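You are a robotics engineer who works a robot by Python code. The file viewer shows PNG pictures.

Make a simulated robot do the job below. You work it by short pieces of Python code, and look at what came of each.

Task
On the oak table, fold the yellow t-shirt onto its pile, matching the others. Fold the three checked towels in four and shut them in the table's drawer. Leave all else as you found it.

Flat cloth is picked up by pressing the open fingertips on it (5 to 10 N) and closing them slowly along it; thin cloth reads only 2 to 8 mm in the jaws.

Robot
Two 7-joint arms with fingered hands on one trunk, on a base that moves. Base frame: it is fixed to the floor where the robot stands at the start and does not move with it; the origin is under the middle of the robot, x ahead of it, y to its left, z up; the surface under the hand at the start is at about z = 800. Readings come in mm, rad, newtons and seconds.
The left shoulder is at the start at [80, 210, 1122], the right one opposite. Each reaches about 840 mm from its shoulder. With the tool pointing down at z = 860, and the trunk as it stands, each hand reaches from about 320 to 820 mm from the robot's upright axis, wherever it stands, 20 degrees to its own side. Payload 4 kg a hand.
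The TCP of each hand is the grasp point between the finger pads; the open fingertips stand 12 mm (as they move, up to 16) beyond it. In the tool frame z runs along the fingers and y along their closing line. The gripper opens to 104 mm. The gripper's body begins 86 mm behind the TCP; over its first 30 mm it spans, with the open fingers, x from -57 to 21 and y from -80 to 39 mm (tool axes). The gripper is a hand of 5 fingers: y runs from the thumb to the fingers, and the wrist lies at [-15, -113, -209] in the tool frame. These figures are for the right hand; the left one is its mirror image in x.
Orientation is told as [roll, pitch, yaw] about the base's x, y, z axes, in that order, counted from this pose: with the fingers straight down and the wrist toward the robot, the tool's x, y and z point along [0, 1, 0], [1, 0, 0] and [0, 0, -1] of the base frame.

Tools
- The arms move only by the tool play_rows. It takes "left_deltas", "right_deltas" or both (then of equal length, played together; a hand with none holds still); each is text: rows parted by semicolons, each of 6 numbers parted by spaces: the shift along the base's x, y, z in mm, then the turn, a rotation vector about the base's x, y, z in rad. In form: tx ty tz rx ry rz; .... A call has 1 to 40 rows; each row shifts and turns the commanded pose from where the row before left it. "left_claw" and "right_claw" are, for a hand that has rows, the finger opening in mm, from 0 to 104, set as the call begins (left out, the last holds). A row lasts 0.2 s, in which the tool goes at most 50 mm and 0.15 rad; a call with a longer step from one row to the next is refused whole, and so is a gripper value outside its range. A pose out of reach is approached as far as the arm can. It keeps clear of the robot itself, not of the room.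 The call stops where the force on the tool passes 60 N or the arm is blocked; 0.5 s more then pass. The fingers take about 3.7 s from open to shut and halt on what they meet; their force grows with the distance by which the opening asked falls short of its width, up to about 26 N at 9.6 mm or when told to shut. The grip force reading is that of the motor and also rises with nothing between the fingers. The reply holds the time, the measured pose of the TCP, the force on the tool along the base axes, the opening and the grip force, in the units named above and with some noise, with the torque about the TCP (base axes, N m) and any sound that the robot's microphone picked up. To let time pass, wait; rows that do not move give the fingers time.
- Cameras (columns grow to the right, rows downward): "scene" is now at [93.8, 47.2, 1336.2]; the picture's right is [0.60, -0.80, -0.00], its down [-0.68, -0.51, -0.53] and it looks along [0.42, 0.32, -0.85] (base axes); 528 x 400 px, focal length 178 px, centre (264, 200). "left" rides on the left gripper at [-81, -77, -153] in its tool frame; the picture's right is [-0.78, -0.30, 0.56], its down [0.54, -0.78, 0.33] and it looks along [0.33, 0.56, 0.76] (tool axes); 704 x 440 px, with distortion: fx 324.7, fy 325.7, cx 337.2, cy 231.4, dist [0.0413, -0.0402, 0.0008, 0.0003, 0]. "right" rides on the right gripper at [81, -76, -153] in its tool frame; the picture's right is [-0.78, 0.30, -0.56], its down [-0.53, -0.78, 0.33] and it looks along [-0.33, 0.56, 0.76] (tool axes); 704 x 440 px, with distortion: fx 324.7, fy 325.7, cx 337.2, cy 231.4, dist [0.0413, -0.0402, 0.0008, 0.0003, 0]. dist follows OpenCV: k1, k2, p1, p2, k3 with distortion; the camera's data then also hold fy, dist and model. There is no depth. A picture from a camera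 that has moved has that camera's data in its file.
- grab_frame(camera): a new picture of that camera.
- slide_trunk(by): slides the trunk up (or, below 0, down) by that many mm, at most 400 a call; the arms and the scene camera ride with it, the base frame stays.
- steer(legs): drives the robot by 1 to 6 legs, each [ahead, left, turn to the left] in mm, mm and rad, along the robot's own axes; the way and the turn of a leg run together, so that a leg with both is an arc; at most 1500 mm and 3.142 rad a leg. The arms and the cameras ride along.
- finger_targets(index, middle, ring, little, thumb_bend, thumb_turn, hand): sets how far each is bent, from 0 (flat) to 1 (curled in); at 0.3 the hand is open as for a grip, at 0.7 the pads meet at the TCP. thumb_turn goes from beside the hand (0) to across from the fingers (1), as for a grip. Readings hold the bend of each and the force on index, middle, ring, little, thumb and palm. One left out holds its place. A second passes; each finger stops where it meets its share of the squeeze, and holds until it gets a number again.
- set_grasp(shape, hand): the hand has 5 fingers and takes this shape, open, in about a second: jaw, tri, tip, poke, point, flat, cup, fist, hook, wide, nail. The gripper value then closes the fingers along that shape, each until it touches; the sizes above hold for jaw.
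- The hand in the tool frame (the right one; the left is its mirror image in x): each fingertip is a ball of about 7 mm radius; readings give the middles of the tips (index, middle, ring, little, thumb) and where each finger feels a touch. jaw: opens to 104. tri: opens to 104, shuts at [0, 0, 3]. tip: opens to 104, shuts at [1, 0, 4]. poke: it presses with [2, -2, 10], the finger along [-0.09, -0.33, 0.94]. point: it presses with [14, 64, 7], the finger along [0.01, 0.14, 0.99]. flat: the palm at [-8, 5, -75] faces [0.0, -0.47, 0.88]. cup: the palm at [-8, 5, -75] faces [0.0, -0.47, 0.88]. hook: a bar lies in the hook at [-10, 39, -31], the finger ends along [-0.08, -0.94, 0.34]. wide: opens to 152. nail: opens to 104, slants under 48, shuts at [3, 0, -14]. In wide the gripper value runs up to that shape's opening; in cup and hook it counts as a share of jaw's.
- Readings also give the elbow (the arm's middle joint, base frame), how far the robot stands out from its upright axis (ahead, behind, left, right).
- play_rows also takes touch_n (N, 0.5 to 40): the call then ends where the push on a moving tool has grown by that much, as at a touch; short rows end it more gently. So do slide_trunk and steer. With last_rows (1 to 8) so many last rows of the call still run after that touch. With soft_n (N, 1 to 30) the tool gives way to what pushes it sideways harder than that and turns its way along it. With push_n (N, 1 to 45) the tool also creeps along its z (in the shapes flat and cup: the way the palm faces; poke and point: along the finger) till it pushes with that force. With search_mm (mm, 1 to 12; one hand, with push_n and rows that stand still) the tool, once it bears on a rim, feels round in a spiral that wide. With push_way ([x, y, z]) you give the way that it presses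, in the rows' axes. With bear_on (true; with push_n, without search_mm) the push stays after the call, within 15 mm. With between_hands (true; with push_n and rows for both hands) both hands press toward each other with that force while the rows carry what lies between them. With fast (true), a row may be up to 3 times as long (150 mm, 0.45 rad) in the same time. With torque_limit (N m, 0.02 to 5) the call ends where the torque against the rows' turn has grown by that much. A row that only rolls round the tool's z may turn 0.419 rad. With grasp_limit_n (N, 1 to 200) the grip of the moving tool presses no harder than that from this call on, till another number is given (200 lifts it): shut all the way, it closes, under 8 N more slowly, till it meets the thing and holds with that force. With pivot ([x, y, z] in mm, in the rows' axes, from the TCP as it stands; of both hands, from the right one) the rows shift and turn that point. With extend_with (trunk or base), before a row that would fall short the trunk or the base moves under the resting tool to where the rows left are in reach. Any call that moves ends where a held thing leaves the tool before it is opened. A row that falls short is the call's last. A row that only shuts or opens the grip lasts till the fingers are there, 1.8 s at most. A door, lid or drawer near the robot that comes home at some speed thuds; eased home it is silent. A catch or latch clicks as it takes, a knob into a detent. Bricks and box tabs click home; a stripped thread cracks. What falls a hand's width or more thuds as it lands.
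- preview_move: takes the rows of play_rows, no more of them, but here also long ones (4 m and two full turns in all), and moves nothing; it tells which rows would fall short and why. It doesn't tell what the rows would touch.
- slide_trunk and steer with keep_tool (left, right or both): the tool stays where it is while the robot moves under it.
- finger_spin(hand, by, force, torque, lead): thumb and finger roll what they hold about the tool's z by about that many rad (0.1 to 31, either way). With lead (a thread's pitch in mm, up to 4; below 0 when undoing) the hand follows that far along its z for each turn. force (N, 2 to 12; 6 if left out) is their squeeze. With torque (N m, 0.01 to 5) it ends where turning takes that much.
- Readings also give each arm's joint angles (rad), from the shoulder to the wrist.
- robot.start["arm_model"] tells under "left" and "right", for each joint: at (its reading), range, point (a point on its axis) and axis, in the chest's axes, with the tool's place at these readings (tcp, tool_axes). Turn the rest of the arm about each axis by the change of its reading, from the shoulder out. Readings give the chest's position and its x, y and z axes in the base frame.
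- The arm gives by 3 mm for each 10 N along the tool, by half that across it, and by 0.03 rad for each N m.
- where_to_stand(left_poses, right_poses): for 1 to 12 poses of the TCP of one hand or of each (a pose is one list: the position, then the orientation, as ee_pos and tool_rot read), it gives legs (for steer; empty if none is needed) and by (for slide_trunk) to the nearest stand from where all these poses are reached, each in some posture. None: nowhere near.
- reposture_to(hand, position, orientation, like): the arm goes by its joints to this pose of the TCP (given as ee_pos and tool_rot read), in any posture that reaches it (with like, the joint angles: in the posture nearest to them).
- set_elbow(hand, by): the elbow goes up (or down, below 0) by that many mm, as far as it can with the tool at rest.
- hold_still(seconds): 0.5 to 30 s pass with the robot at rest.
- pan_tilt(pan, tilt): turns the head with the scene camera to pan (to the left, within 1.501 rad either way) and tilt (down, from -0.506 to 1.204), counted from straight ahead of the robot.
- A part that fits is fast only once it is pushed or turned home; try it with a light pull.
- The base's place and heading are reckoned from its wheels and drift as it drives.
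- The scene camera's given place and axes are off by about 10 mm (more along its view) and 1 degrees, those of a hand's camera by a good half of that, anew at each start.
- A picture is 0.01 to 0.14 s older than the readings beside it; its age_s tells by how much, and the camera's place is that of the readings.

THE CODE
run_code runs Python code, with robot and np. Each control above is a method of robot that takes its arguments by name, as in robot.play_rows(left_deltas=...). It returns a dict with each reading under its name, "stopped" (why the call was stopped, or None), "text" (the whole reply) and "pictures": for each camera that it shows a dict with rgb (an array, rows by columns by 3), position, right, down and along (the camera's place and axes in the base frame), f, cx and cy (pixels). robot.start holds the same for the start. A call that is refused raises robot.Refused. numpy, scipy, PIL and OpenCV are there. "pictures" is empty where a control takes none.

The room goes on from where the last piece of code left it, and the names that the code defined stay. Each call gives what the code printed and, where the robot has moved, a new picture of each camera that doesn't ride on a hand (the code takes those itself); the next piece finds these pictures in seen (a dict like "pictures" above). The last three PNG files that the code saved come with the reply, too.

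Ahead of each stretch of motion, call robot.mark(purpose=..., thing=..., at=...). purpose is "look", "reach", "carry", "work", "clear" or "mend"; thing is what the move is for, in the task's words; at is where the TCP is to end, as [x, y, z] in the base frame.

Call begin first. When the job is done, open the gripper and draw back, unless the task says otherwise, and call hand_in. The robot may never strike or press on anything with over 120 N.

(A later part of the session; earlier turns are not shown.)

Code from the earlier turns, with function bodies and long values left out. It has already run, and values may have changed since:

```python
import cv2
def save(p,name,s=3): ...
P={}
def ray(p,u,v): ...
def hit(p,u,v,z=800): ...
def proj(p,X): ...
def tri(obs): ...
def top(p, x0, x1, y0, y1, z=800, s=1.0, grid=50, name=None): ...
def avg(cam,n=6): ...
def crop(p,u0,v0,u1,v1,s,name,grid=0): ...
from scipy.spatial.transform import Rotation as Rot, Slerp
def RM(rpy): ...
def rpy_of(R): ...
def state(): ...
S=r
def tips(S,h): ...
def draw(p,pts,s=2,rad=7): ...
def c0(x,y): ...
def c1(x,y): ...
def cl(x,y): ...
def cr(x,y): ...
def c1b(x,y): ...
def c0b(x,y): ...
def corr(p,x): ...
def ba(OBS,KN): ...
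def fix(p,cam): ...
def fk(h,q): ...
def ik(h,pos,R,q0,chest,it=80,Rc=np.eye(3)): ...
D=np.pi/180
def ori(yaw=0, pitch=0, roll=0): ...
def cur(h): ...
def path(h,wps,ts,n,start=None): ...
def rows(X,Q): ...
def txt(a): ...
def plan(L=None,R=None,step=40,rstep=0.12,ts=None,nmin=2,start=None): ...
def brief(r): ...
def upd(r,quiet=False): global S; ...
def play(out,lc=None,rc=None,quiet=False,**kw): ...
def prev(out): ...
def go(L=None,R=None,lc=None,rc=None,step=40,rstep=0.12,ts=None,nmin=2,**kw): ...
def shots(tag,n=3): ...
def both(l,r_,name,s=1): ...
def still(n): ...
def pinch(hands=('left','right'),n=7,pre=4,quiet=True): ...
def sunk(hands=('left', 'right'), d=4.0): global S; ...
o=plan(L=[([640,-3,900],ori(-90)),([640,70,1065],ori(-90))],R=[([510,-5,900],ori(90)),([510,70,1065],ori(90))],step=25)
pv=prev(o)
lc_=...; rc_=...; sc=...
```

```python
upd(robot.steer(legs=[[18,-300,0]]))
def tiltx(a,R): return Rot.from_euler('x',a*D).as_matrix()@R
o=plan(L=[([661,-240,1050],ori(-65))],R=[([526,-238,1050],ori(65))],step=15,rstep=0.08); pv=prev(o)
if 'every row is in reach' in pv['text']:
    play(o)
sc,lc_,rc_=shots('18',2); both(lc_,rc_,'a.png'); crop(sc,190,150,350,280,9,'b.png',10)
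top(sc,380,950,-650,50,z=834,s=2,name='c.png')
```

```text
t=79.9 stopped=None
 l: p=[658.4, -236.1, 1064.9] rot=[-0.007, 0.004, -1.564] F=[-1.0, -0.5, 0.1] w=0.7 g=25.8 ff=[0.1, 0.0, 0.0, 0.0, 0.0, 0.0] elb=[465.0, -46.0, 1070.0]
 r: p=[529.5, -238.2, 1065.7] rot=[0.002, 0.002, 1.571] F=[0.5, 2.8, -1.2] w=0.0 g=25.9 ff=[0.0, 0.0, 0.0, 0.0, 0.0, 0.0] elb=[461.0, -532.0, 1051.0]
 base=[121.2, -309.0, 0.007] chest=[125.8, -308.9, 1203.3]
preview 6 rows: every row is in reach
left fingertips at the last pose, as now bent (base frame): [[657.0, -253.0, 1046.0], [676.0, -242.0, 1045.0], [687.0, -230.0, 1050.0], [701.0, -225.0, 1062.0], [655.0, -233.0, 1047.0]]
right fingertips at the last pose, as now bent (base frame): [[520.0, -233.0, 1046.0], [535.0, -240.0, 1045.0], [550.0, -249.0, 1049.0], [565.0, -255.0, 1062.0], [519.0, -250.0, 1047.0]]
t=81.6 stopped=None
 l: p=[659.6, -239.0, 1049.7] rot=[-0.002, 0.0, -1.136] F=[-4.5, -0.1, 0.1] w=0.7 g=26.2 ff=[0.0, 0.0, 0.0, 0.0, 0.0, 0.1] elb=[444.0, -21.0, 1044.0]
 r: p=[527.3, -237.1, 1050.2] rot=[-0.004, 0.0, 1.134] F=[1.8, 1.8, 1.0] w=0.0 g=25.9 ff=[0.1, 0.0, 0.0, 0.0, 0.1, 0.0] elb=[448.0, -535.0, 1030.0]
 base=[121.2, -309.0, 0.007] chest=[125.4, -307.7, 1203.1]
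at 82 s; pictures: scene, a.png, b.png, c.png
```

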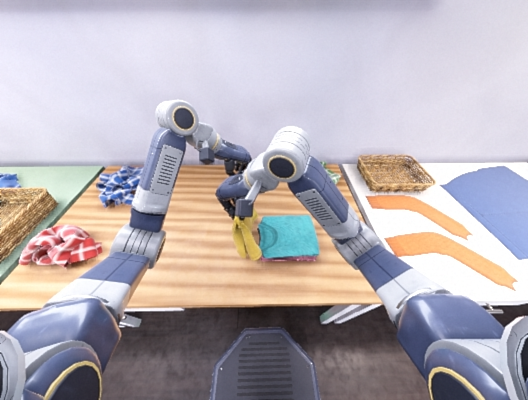

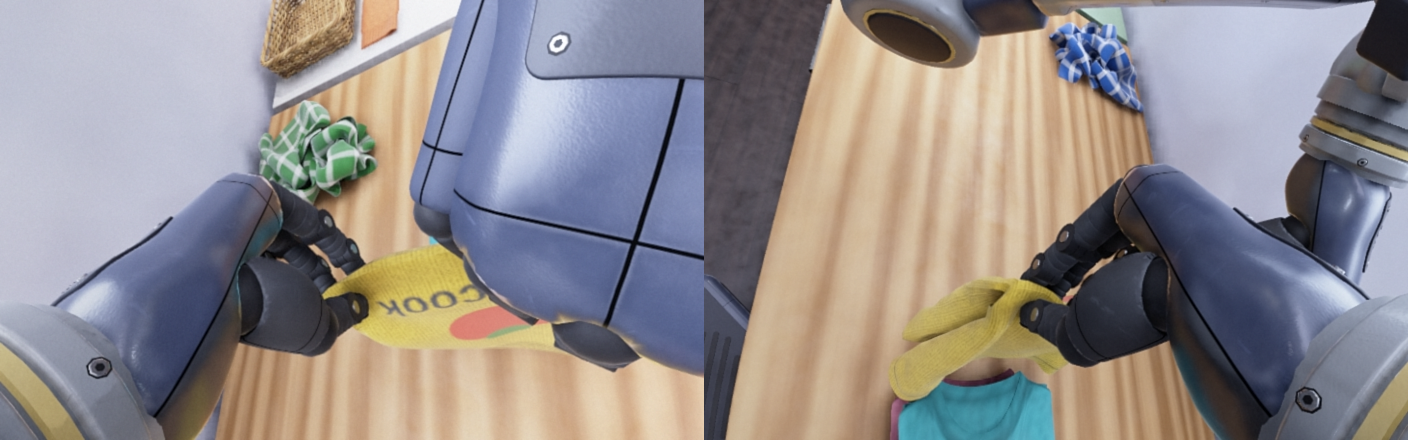

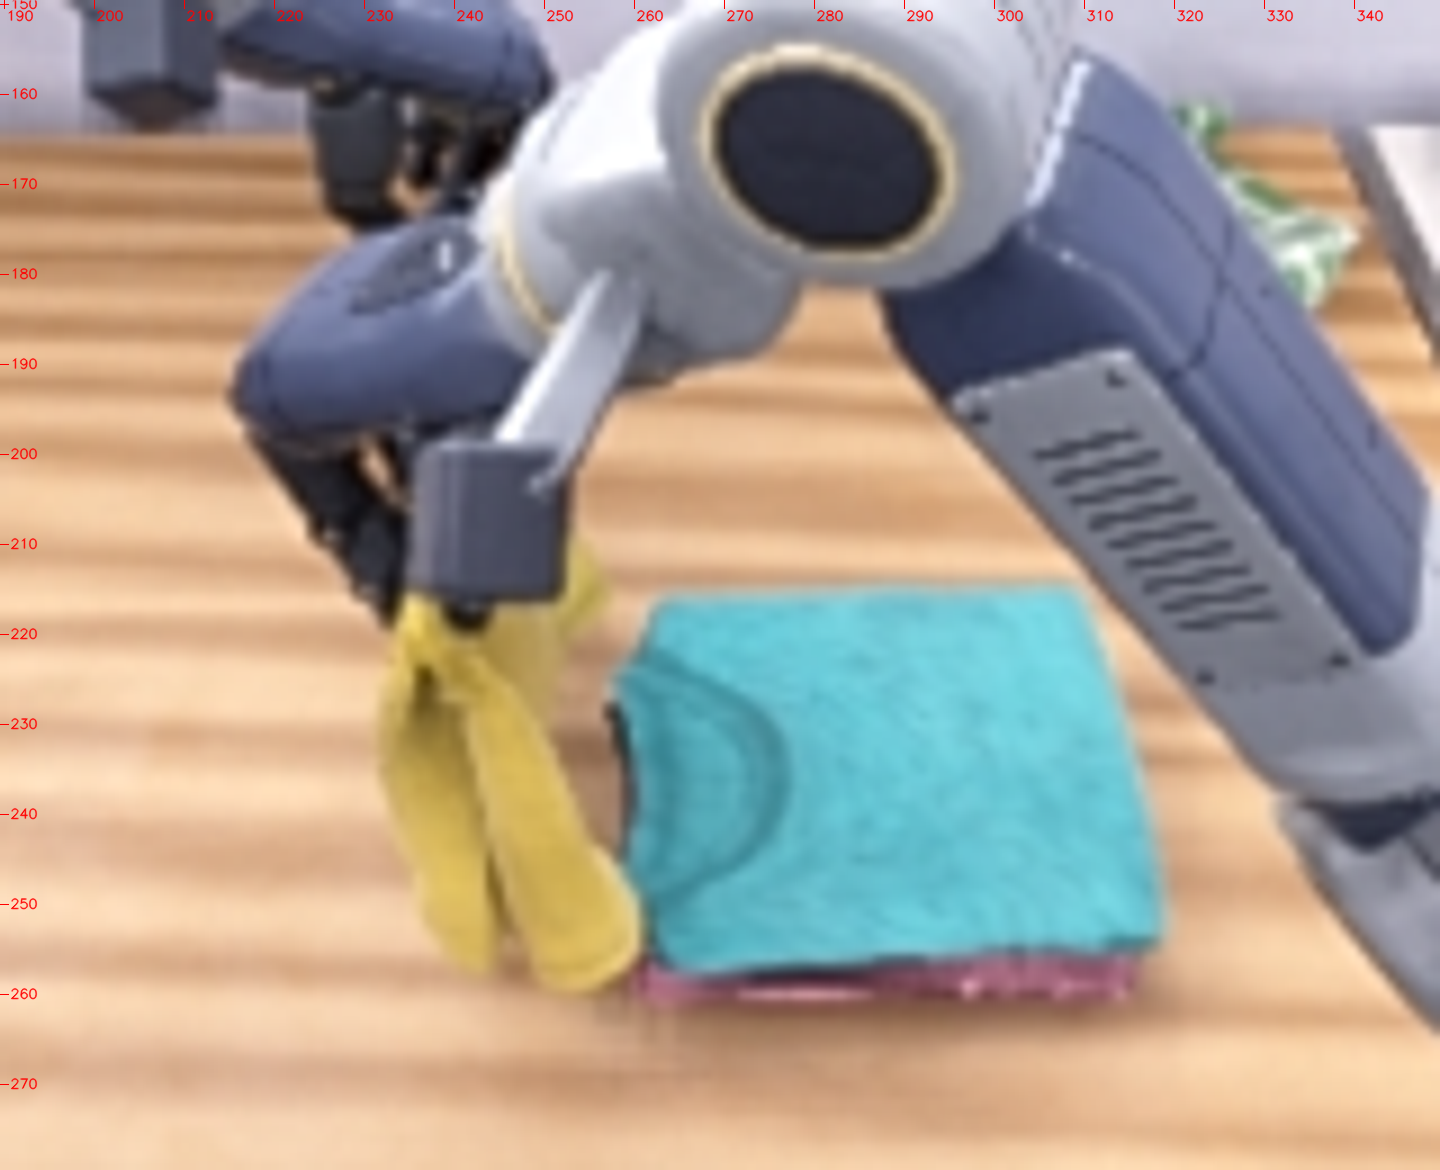

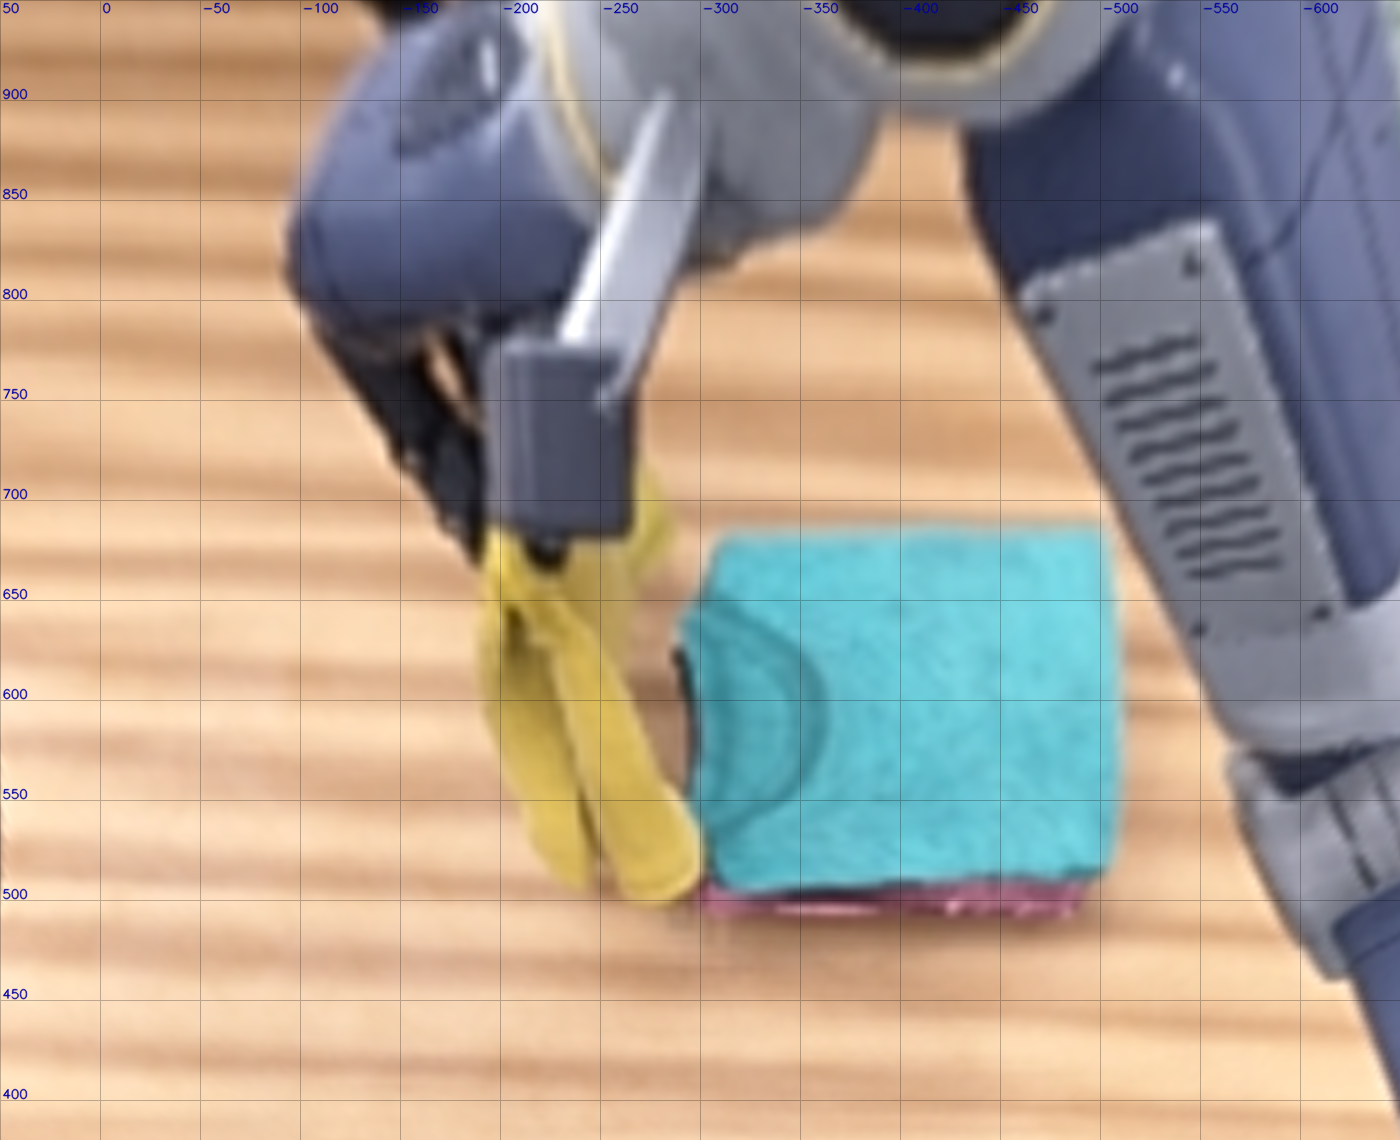

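```python
robot.mark(purpose='carry',thing='yellow t-shirt',at=[662,-476,866])
A=[(-252,1008,0.0),(-310,1000,0.25),(-380,972,0.5),(-438,922,0.8),(-474,870,1)]
o=plan(L=[([661,y,z],tiltx(20*f,ori(-68))) for y,z,f in A],R=[([531,y,z],tiltx(25*f,ori(68))) for y,z,f in A],step=18); pv=prev(o)
if 'every row is in reach' in pv['text']:
    play(o)
    sc,lc_,rc_=shots('19',2); both(lc_,rc_,'a.png')
    top(sc,380,950,-650,50,z=845,s=2,name='c.png')
```

```text
preview 23 rows: every row is in reach
left fingertips at the last pose, as now bent (base frame): [[657.0, -485.0, 862.0], [677.0, -476.0, 864.0], [688.0, -467.0, 873.0], [703.0, -467.0, 886.0], [659.0, -467.0, 870.0]]
right fingertips at the last pose, as now bent (base frame): [[523.0, -470.0, 868.0], [539.0, -473.0, 865.0], [556.0, -482.0, 865.0], [569.0, -493.0, 874.0], [524.0, -486.0, 861.0]]
t=87.1 stopped=None
 l: p=[661.3, -475.0, 870.2] rot=[0.136, 0.321, -1.168] F=[-2.6, 1.2, 1.5] w=0.7 g=25.3 ff=[0.1, 0.0, 0.1, 0.0, 0.0, 0.0] elb=[451.0, -201.0, 1074.0]
 r: p=[530.0, -475.0, 869.4] rot=[0.171, -0.401, 1.156] F=[1.6, 1.8, 1.4] w=0.0 g=25.9 ff=[0.0, 0.0, 0.0, 0.0, 0.1, 0.1] elb=[233.0, -570.0, 909.0]
 base=[121.2, -309.0, 0.007] chest=[124.7, -309.6, 1203.8]
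at 87 s; pictures: scene, a.png, c.png
```

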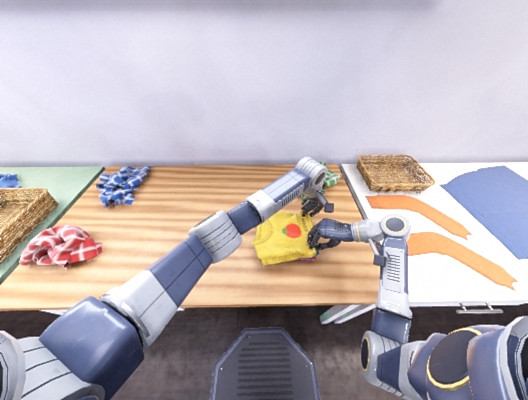

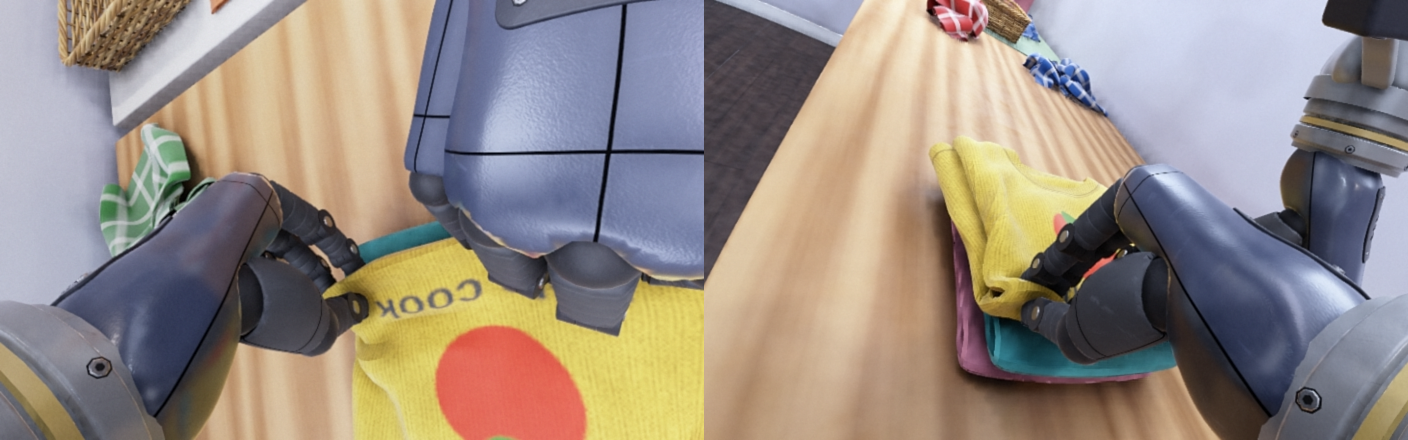

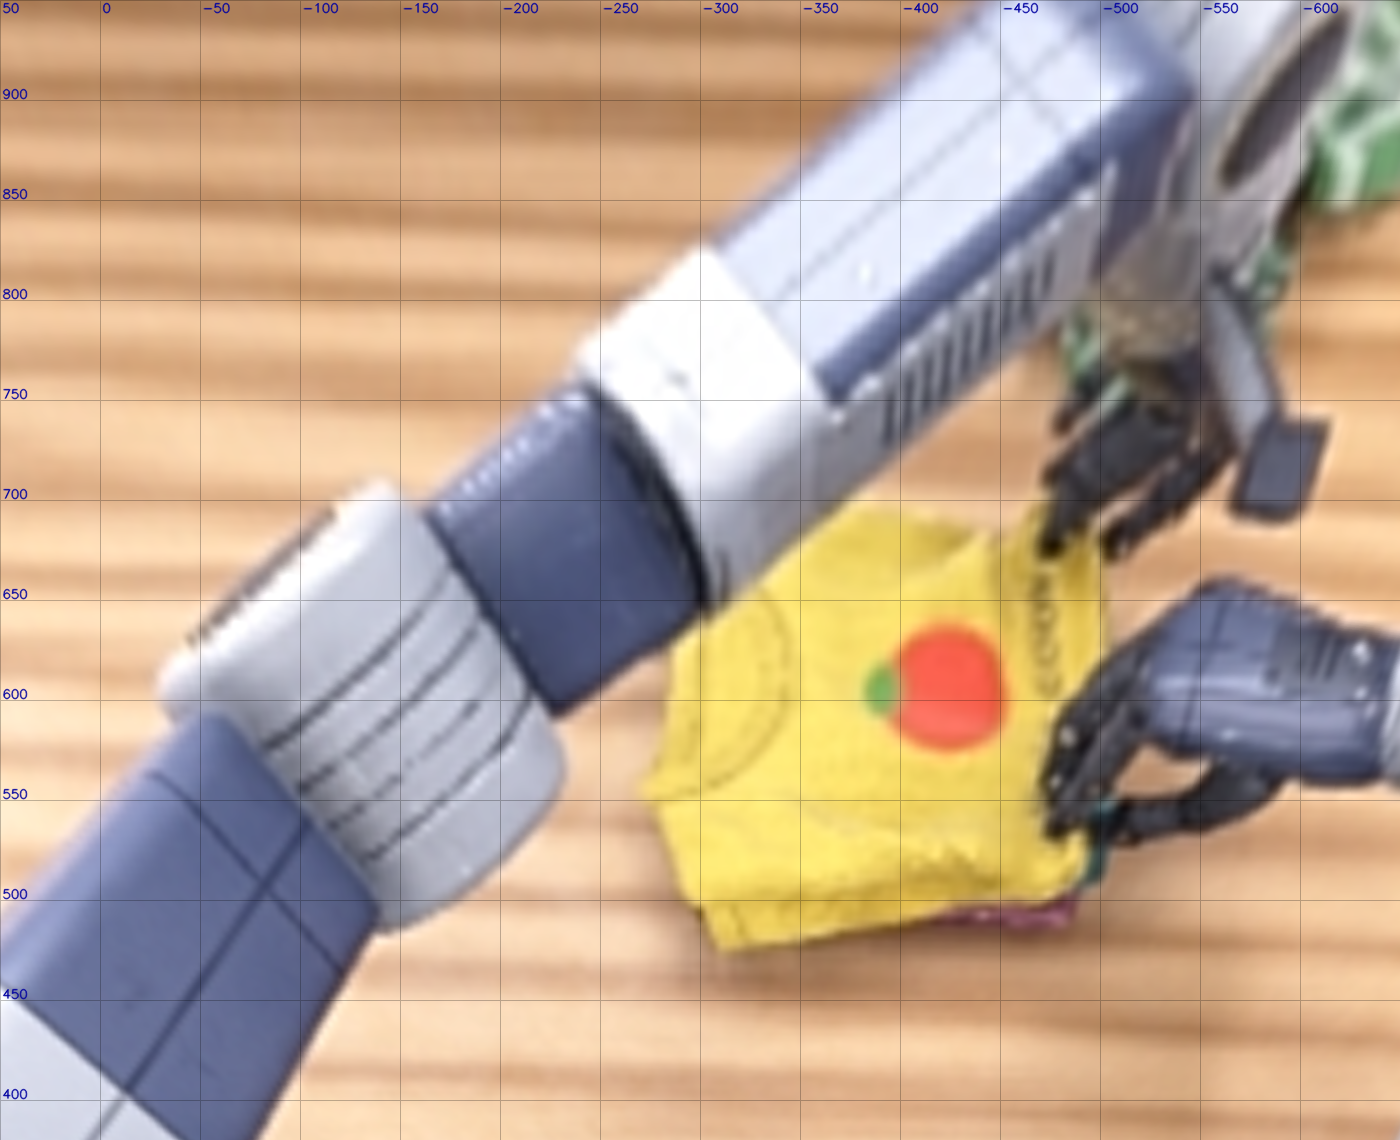

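```python
go(L=[([661,-488,868],tiltx(20,ori(-68)))],R=[([531,-488,867],tiltx(25,ori(68)))],step=8,quiet=True)
robot.mark(purpose='clear',thing='yellow t-shirt',at=[600,-560,960])
upd(robot.play_rows(left_deltas=still(1),right_deltas=still(1),left_claw=36,right_claw=36),True)
o=plan(L=[([663,-505,876],tiltx(20,ori(-68))),([665,-510,920],tiltx(12,ori(-65))),([640,-250,980],ori(-30,10))],
       R=[([529,-508,875],tiltx(25,ori(68))),([525,-525,920],tiltx(20,ori(62))),([560,-540,980],ori(15,10))],step=30); pv=prev(o)
if 'every row is in reach' in pv['text']:
    play(o)
    sc,lc_,rc_=shots('20',3); both(lc_,rc_,'a.png')
    top(sc,380,950,-650,50,z=848,s=2,name='c.png')
```

```text
preview 19 rows: every row is in reach
left fingertips at the last pose, as now bent (base frame): [[658.0, -268.0, 980.0], [667.0, -253.0, 980.0], [676.0, -239.0, 983.0], [682.0, -226.0, 998.0], [618.0, -238.0, 973.0]]
right fingertips at the last pose, as now bent (base frame): [[583.0, -527.0, 981.0], [588.0, -543.0, 982.0], [592.0, -560.0, 985.0], [595.0, -575.0, 997.0], [536.0, -546.0, 973.0]]
t=94.6 stopped=None
 l: p=[639.1, -250.6, 979.6] rot=[0.0, -0.171, -0.518] F=[-1.8, -0.1, 1.0] w=36.3 g=0.1 ff=[0.1, 0.0, 0.1, 0.0, 0.0, 0.0] elb=[354.0, -27.0, 955.0]
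 r: p=[560.3, -539.2, 980.3] rot=[0.003, -0.171, 0.262] F=[-1.0, 1.6, -1.1] w=36.7 g=0.0 ff=[0.0, 0.0, 0.0, 0.0, 0.0, 0.1] elb=[255.0, -590.0, 916.0]
 base=[121.2, -309.0, 0.007] chest=[124.3, -308.5, 1203.5]
at 95 s; pictures: scene, a.png, c.png
```

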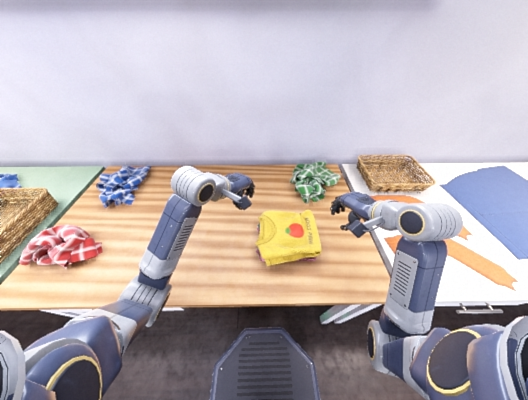

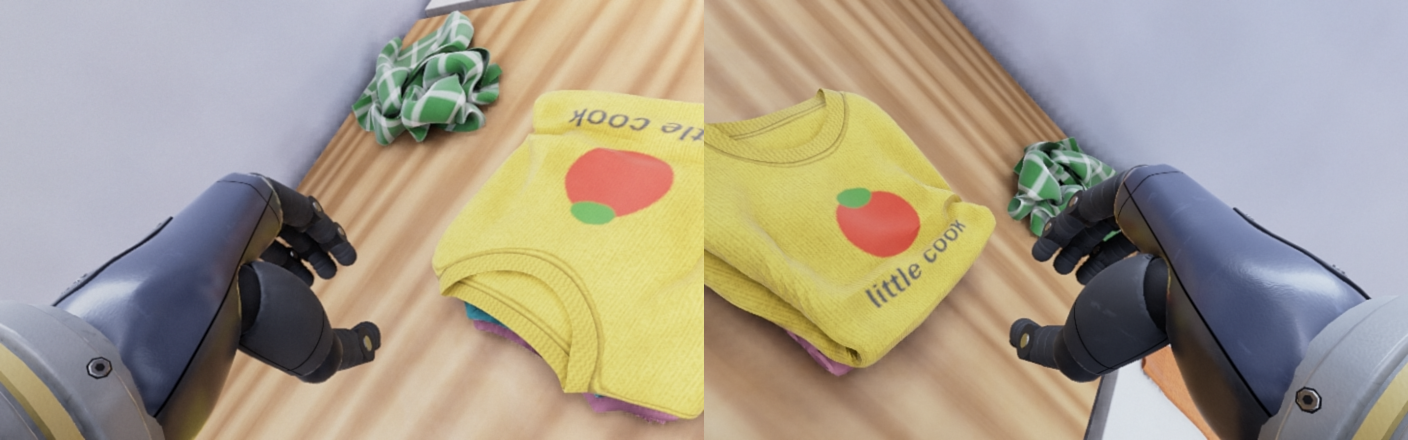

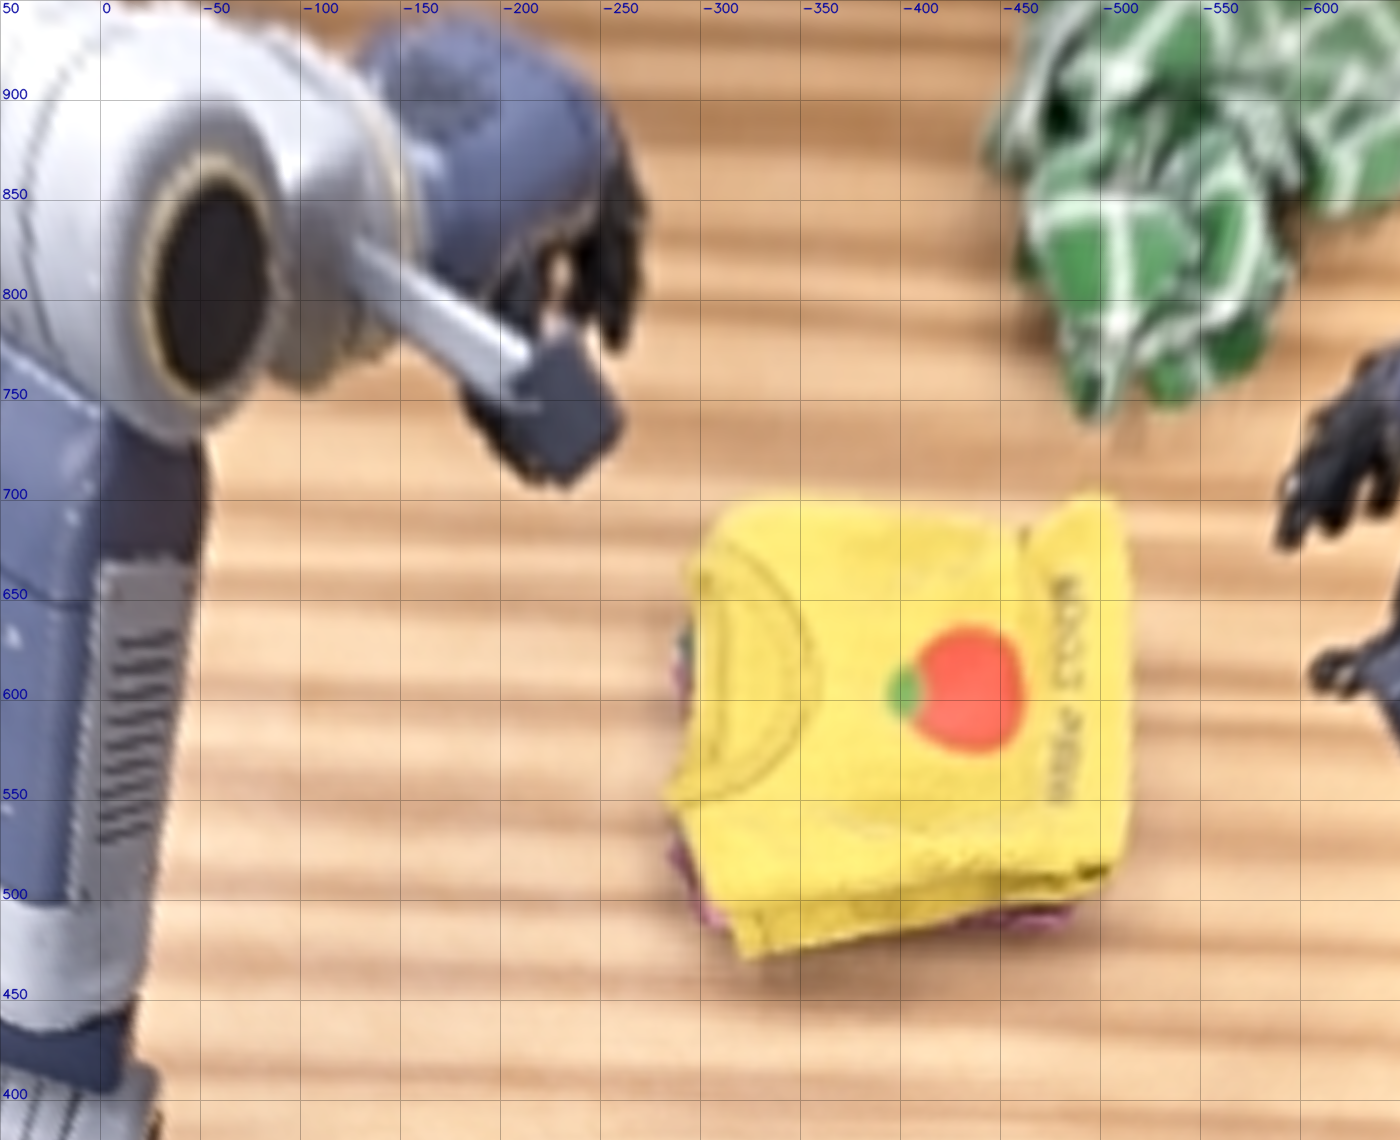

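```python
def cen(p,f):
    im=p['rgb'].astype(float); m=f(im[...,0],im[...,1],im[...,2]); 
    n,lab,st,ce=cv2.connectedComponentsWithStats(m.astype(np.uint8)); return lab,st,ce
print('leaf',tri([(lc_,593,212),(rc_,149,197),(sc,288,231)]))
print('collar far peak',tri([(lc_,441,293),(rc_,118,89)]))
print('k',tri([(lc_,574,116),(rc_,257,226)]))
crop(sc,240,195,335,280,14,'a.png',5); crop(lc_,400,60,704,440,3,'b.png',20); crop(rc_,0,60,330,400,3,'c.png',20)
```

```text
leaf (array([ 594.907, -400.652,  861.031]), [1.2, 2.4, 2.9])
collar far peak (array([ 666.302, -291.046,  848.456]), [2.2, 2.2])
k (array([ 646.06, -476.37,  868.37]), [1.2, 1.2])
at 95 s; pictures: a.png, b.png, c.png
```

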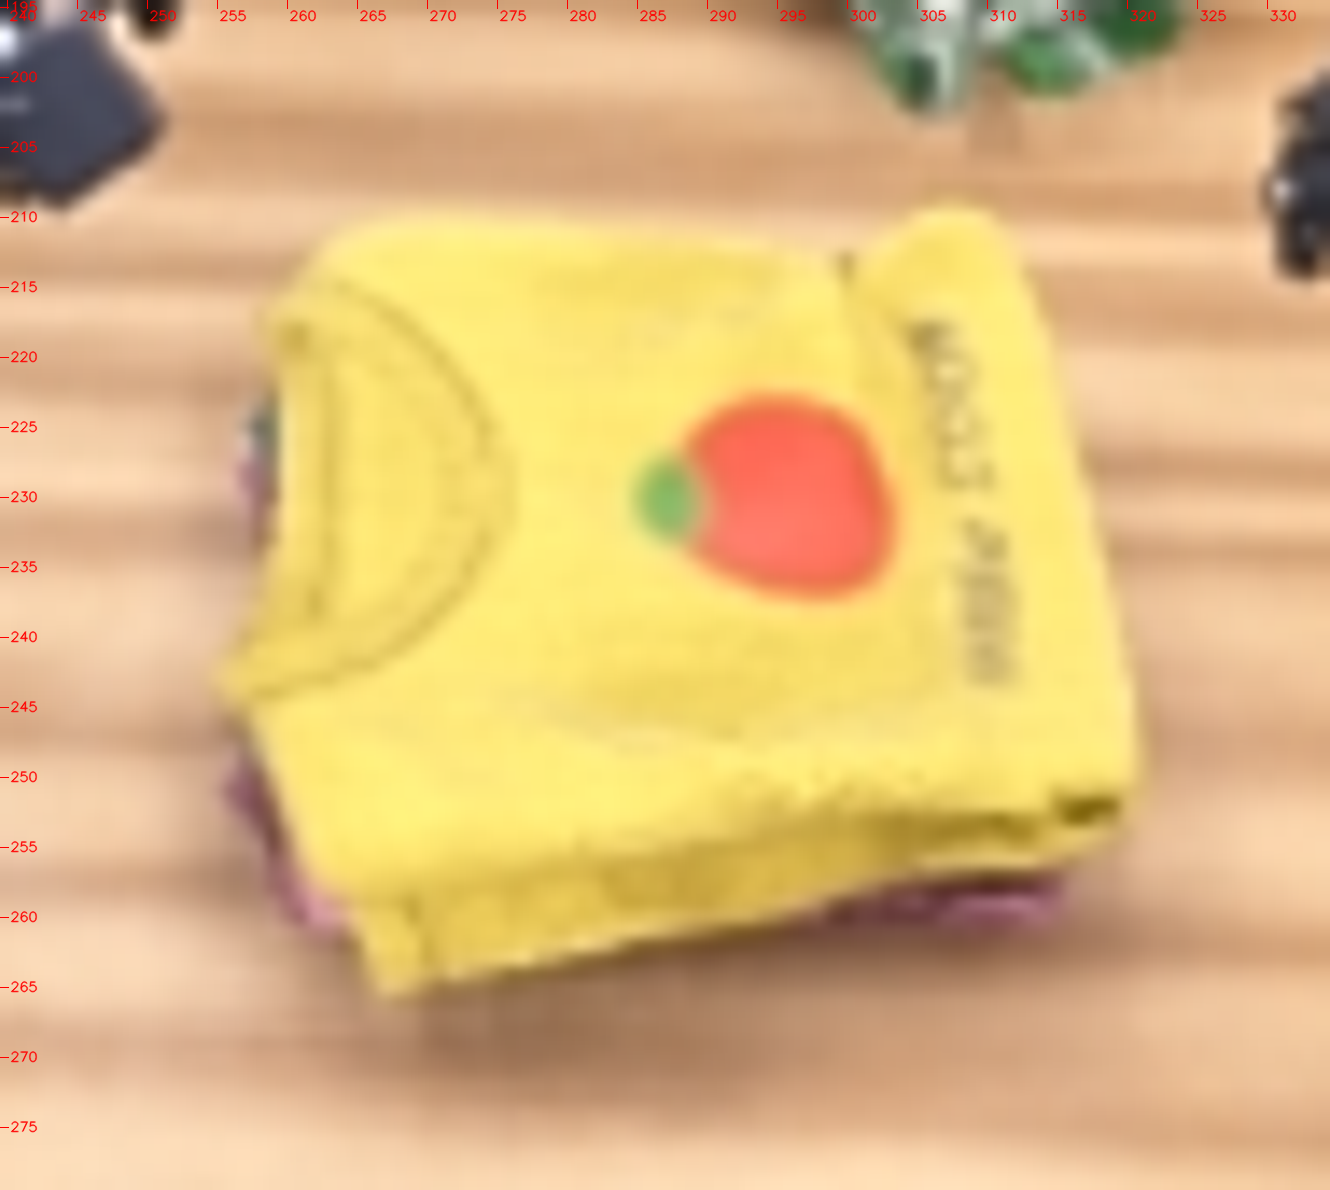

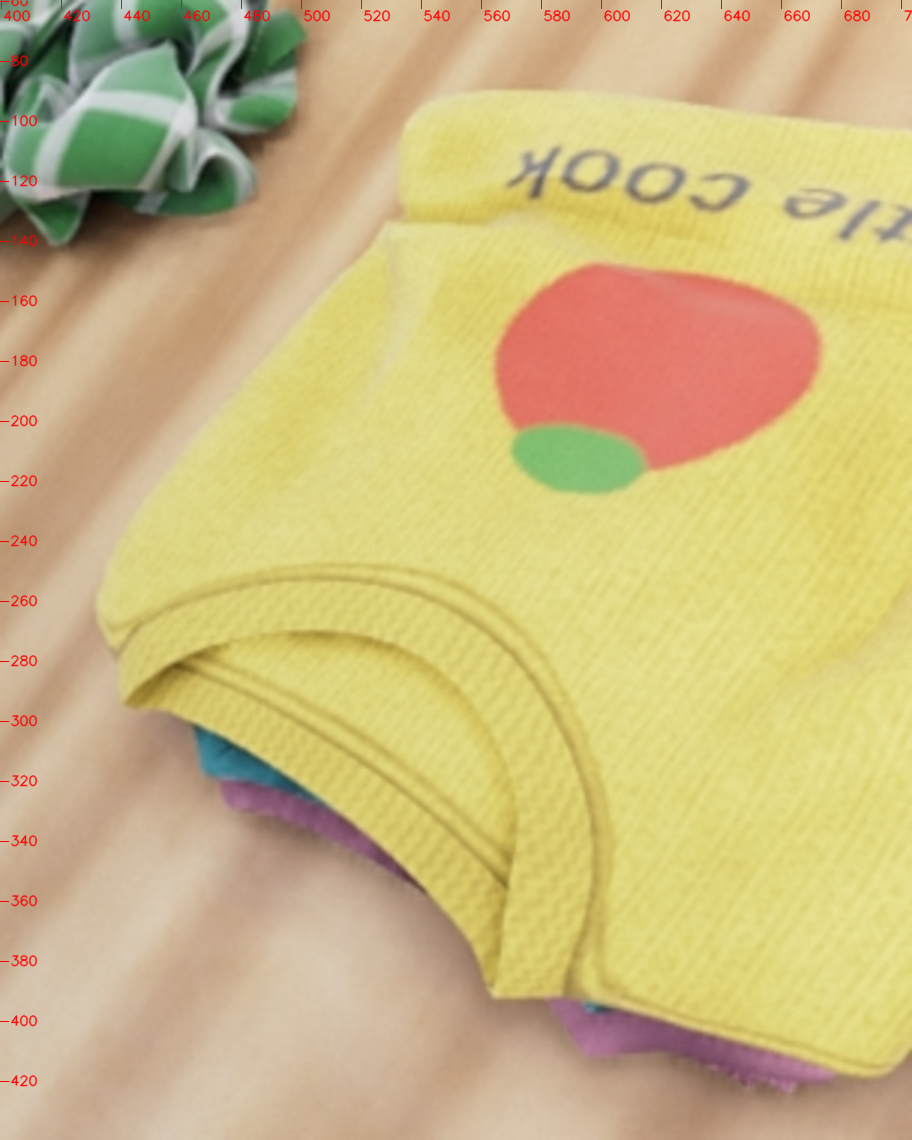

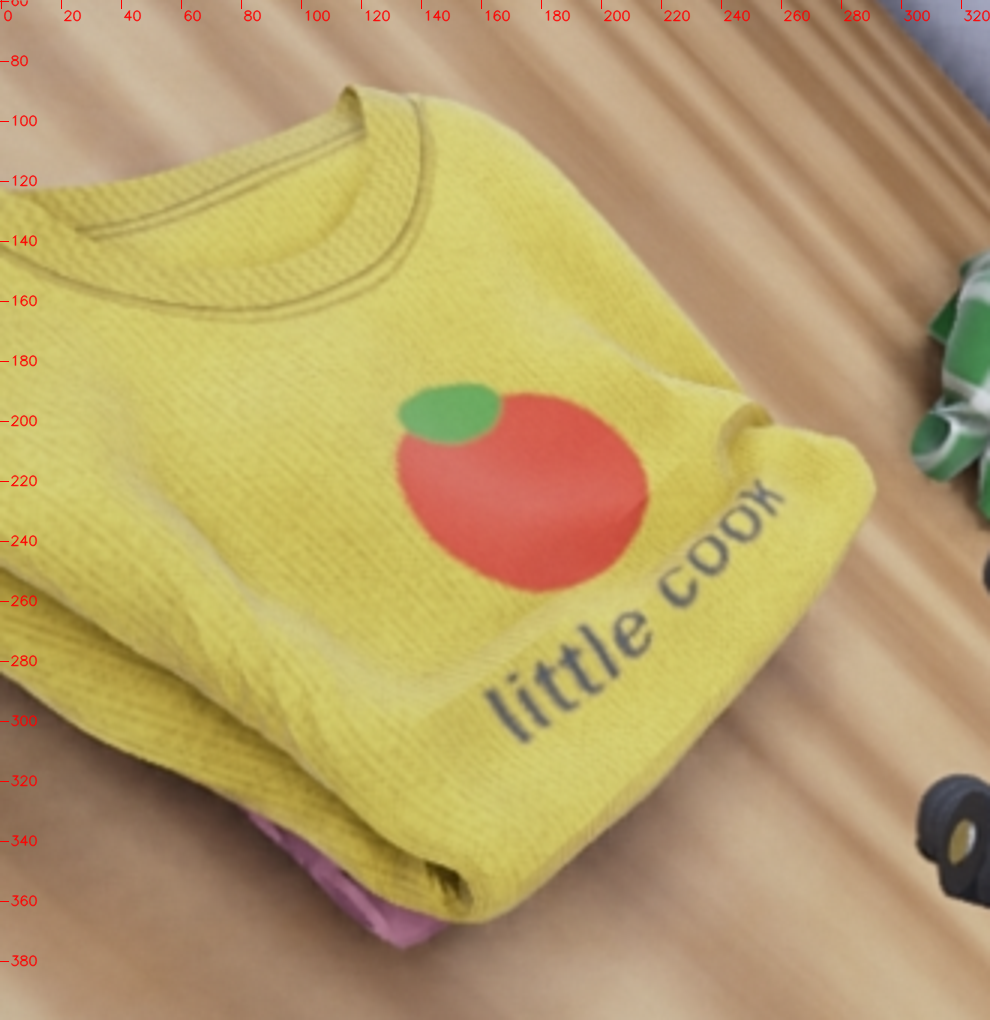

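```python
def line_hit(pa,uv,pb,uv1,uv2):
    o,d=ray(pa,*uv); o2,d1=ray(pb,*uv1); _,d2=ray(pb,*uv2); n=np.cross(d1,d2)
    return o+d*((o2-o)@n)/(d@n)
for uv in [(1,283),(30,304),(78,327)]:
    print(line_hit(rc_,uv,sc,(267,265.3),(296,260)).round())
for z in (825,835,845): print(hit(sc,267,265.3,z).round(), hit(sc,264,258.3,z+15).round())
```

```text
[ 504. -373.  787.]
[ 503. -403.  803.]
[ 515. -434.  786.]
[ 481. -323.  825.] [ 499. -313.  840.]
[ 477. -322.  835.] [ 495. -313.  850.]
[ 473. -322.  845.] [ 490. -313.  860.]
at 95 s; pictures: none, as the robot has not moved
```

```python
Rn=ori(15,32); th=np.array([0,-48.5,2.6])
def at_thumb(p): return np.array(p,float)-Rn@th
print(at_thumb([458,-340,834]))
robot.mark(purpose='reach',thing='yellow t-shirt',at=list(at_thumb([458,-340,834])))
o=plan(L=[([620,-120,980],ori(-20,10))],R=[(at_thumb([455,-360,900]),Rn),(at_thumb([456,-340,836]),Rn)],step=30); pv=prev(o)
if 'every row is in reach' in pv['text']:
    play(o,rc=80)
    sc,lc_,rc_=shots('21',2); crop(rc_,0,100,560,440,2,'a.png',20); print(tips(S,'right').round())
    crop(sc,240,195,335,280,10,'b.png',5)
```

```text
[ 496.398 -329.711  861.906]
preview 13 rows: every row is in reach
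left fingertips at the last pose, as now bent (base frame): [[642.0, -134.0, 980.0], [648.0, -118.0, 980.0], [654.0, -102.0, 984.0], [659.0, -89.0, 998.0], [597.0, -111.0, 972.0]]
right fingertips at the last pose, as now bent (base frame): [[515.0, -318.0, 874.0], [520.0, -334.0, 875.0], [523.0, -351.0, 878.0], [521.0, -367.0, 888.0], [474.0, -335.0, 848.0]]
t=98.3 stopped=None
 l: p=[621.1, -120.0, 980.2] rot=[-0.002, -0.174, -0.349] F=[-1.1, -0.1, 0.0] w=36.3 g=0.1 ff=[0.0, 0.0, 0.0, 0.1, 0.1, 0.1] elb=[301.0, -3.0, 936.0]
 r: p=[494.1, -329.3, 864.3] rot=[0.003, -0.557, 0.26] F=[-2.0, 0.4, -1.7] w=81.2 g=0.1 ff=[0.0, 0.0, 0.0, 0.1, 0.0, 0.0] elb=[2.0, -456.0, 988.0]
 base=[121.2, -309.0, 0.007] chest=[123.2, -307.4, 1203.1]
[[ 533. -312.  886.]
 [ 537. -329.  886.]
 [ 540. -346.  888.]
 [ 537. -362.  903.]
 [ 456. -340.  836.]]
at 98 s; pictures: scene, a.png, b.png
```

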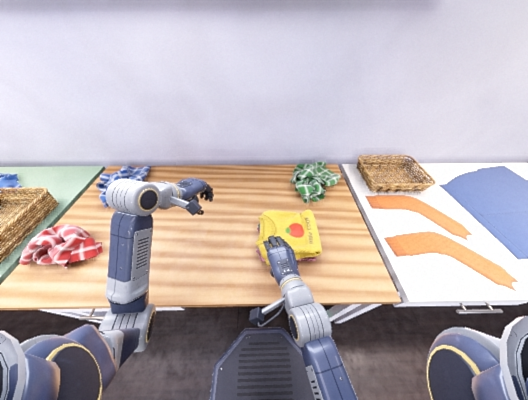

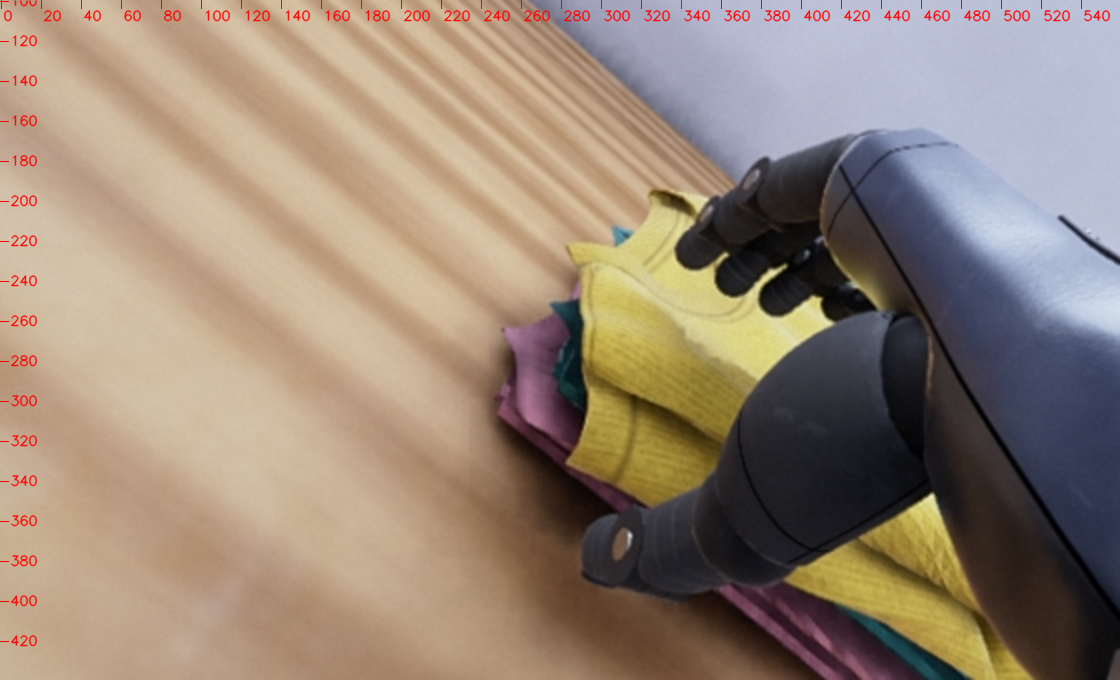

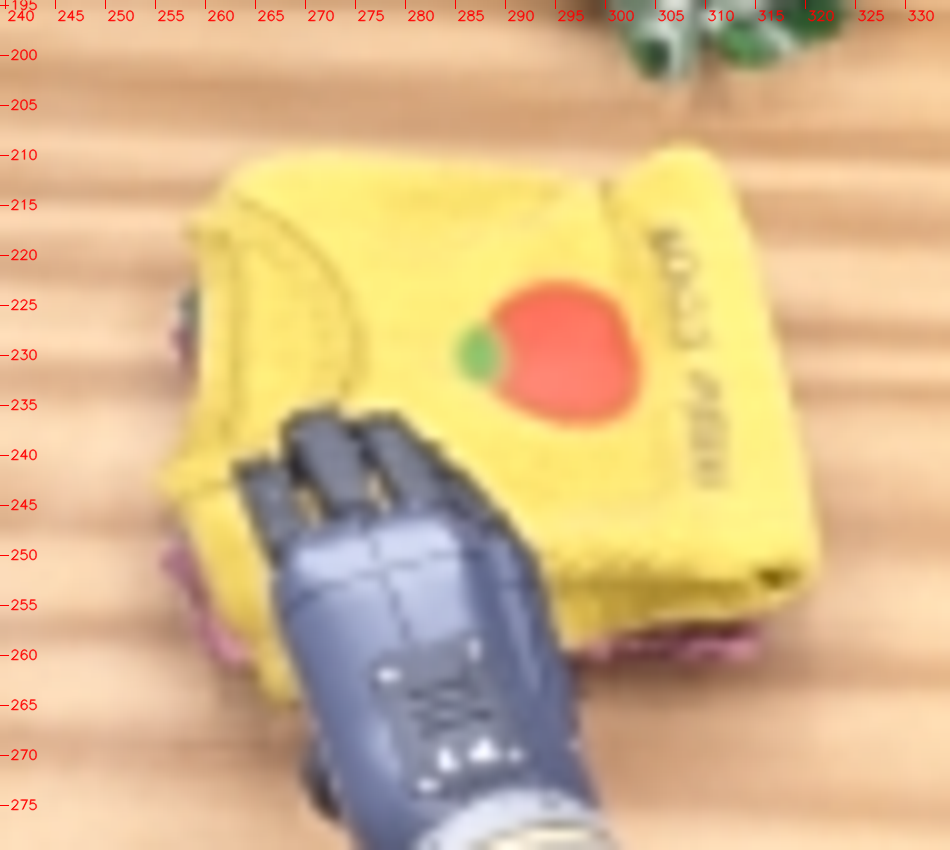

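```python
X,e=tri([(rc_,282,331),(fix(P['s20'],'s'),266.5,265.3)]); print(X,e)
print(tri([(rc_,283,221),(fix(P['s20'],'s'),255,243)]))
```

```text
[ 478.307 -320.005  831.711] [0.9, 0.9]
(array([ 551.766, -279.583,  849.53 ]), [1.9, 1.9])
at 98 s; pictures: none, as the robot has not moved
```

```python
robot.mark(purpose='work',thing='yellow t-shirt',at=list(at_thumb([495,-335,832])))
go(R=[(at_thumb([466,-336,832]),Rn),(at_thumb([496,-335,832]),Rn)],step=8)
rc1=fix(avg('right',2),'r')
robot.mark(purpose='clear',thing='yellow t-shirt',at=[600,-500,1000])
go(R=[(at_thumb([474,-338,838]),Rn),(at_thumb([470,-360,900]),Rn),([640,-560,1010],ori(0,15))],step=35)
sc,lc_,rc_=shots('22',3); both(rc1,rc_,'a.png'); top(sc,420,780,-580,-220,z=850,s=3,name='b.png')
```

```text
t=100.5 stopped=None
 l: p=[621.1, -120.0, 980.3] rot=[-0.002, -0.174, -0.349] F=[-1.1, -0.1, 0.0] w=36.3 g=0.1 ff=[0.0, 0.0, 0.0, 0.1, 0.0, 0.0] elb=[301.0, -3.0, 936.0]
 r: p=[534.2, -324.7, 859.5] rot=[0.003, -0.557, 0.26] F=[-1.2, -1.2, -1.5] w=80.6 g=0.1 ff=[0.0, 0.1, 0.0, 0.0, 0.0, 0.0] elb=[43.0, -452.0, 957.0]
 base=[121.2, -309.0, 0.007] chest=[123.3, -307.3, 1203.1]
t=104.4 stopped=None
 l: p=[620.9, -120.5, 980.1] rot=[-0.002, -0.174, -0.349] F=[-1.0, -0.2, 0.3] w=36.3 g=0.0 ff=[0.0, 0.1, 0.1, 0.0, 0.1, 0.1] elb=[300.0, -4.0, 935.0]
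 r: p=[639.9, -560.8, 1009.7] rot=[-0.003, -0.265, 0.002] F=[0.6, 1.0, 0.9] w=80.5 g=0.1 ff=[0.0, 0.0, 0.1, 0.0, 0.1, 0.1] elb=[301.0, -631.0, 942.0]
 base=[121.2, -309.0, 0.007] chest=[124.4, -308.3, 1203.1]
at 104 s; pictures: scene, a.png, b.png
```

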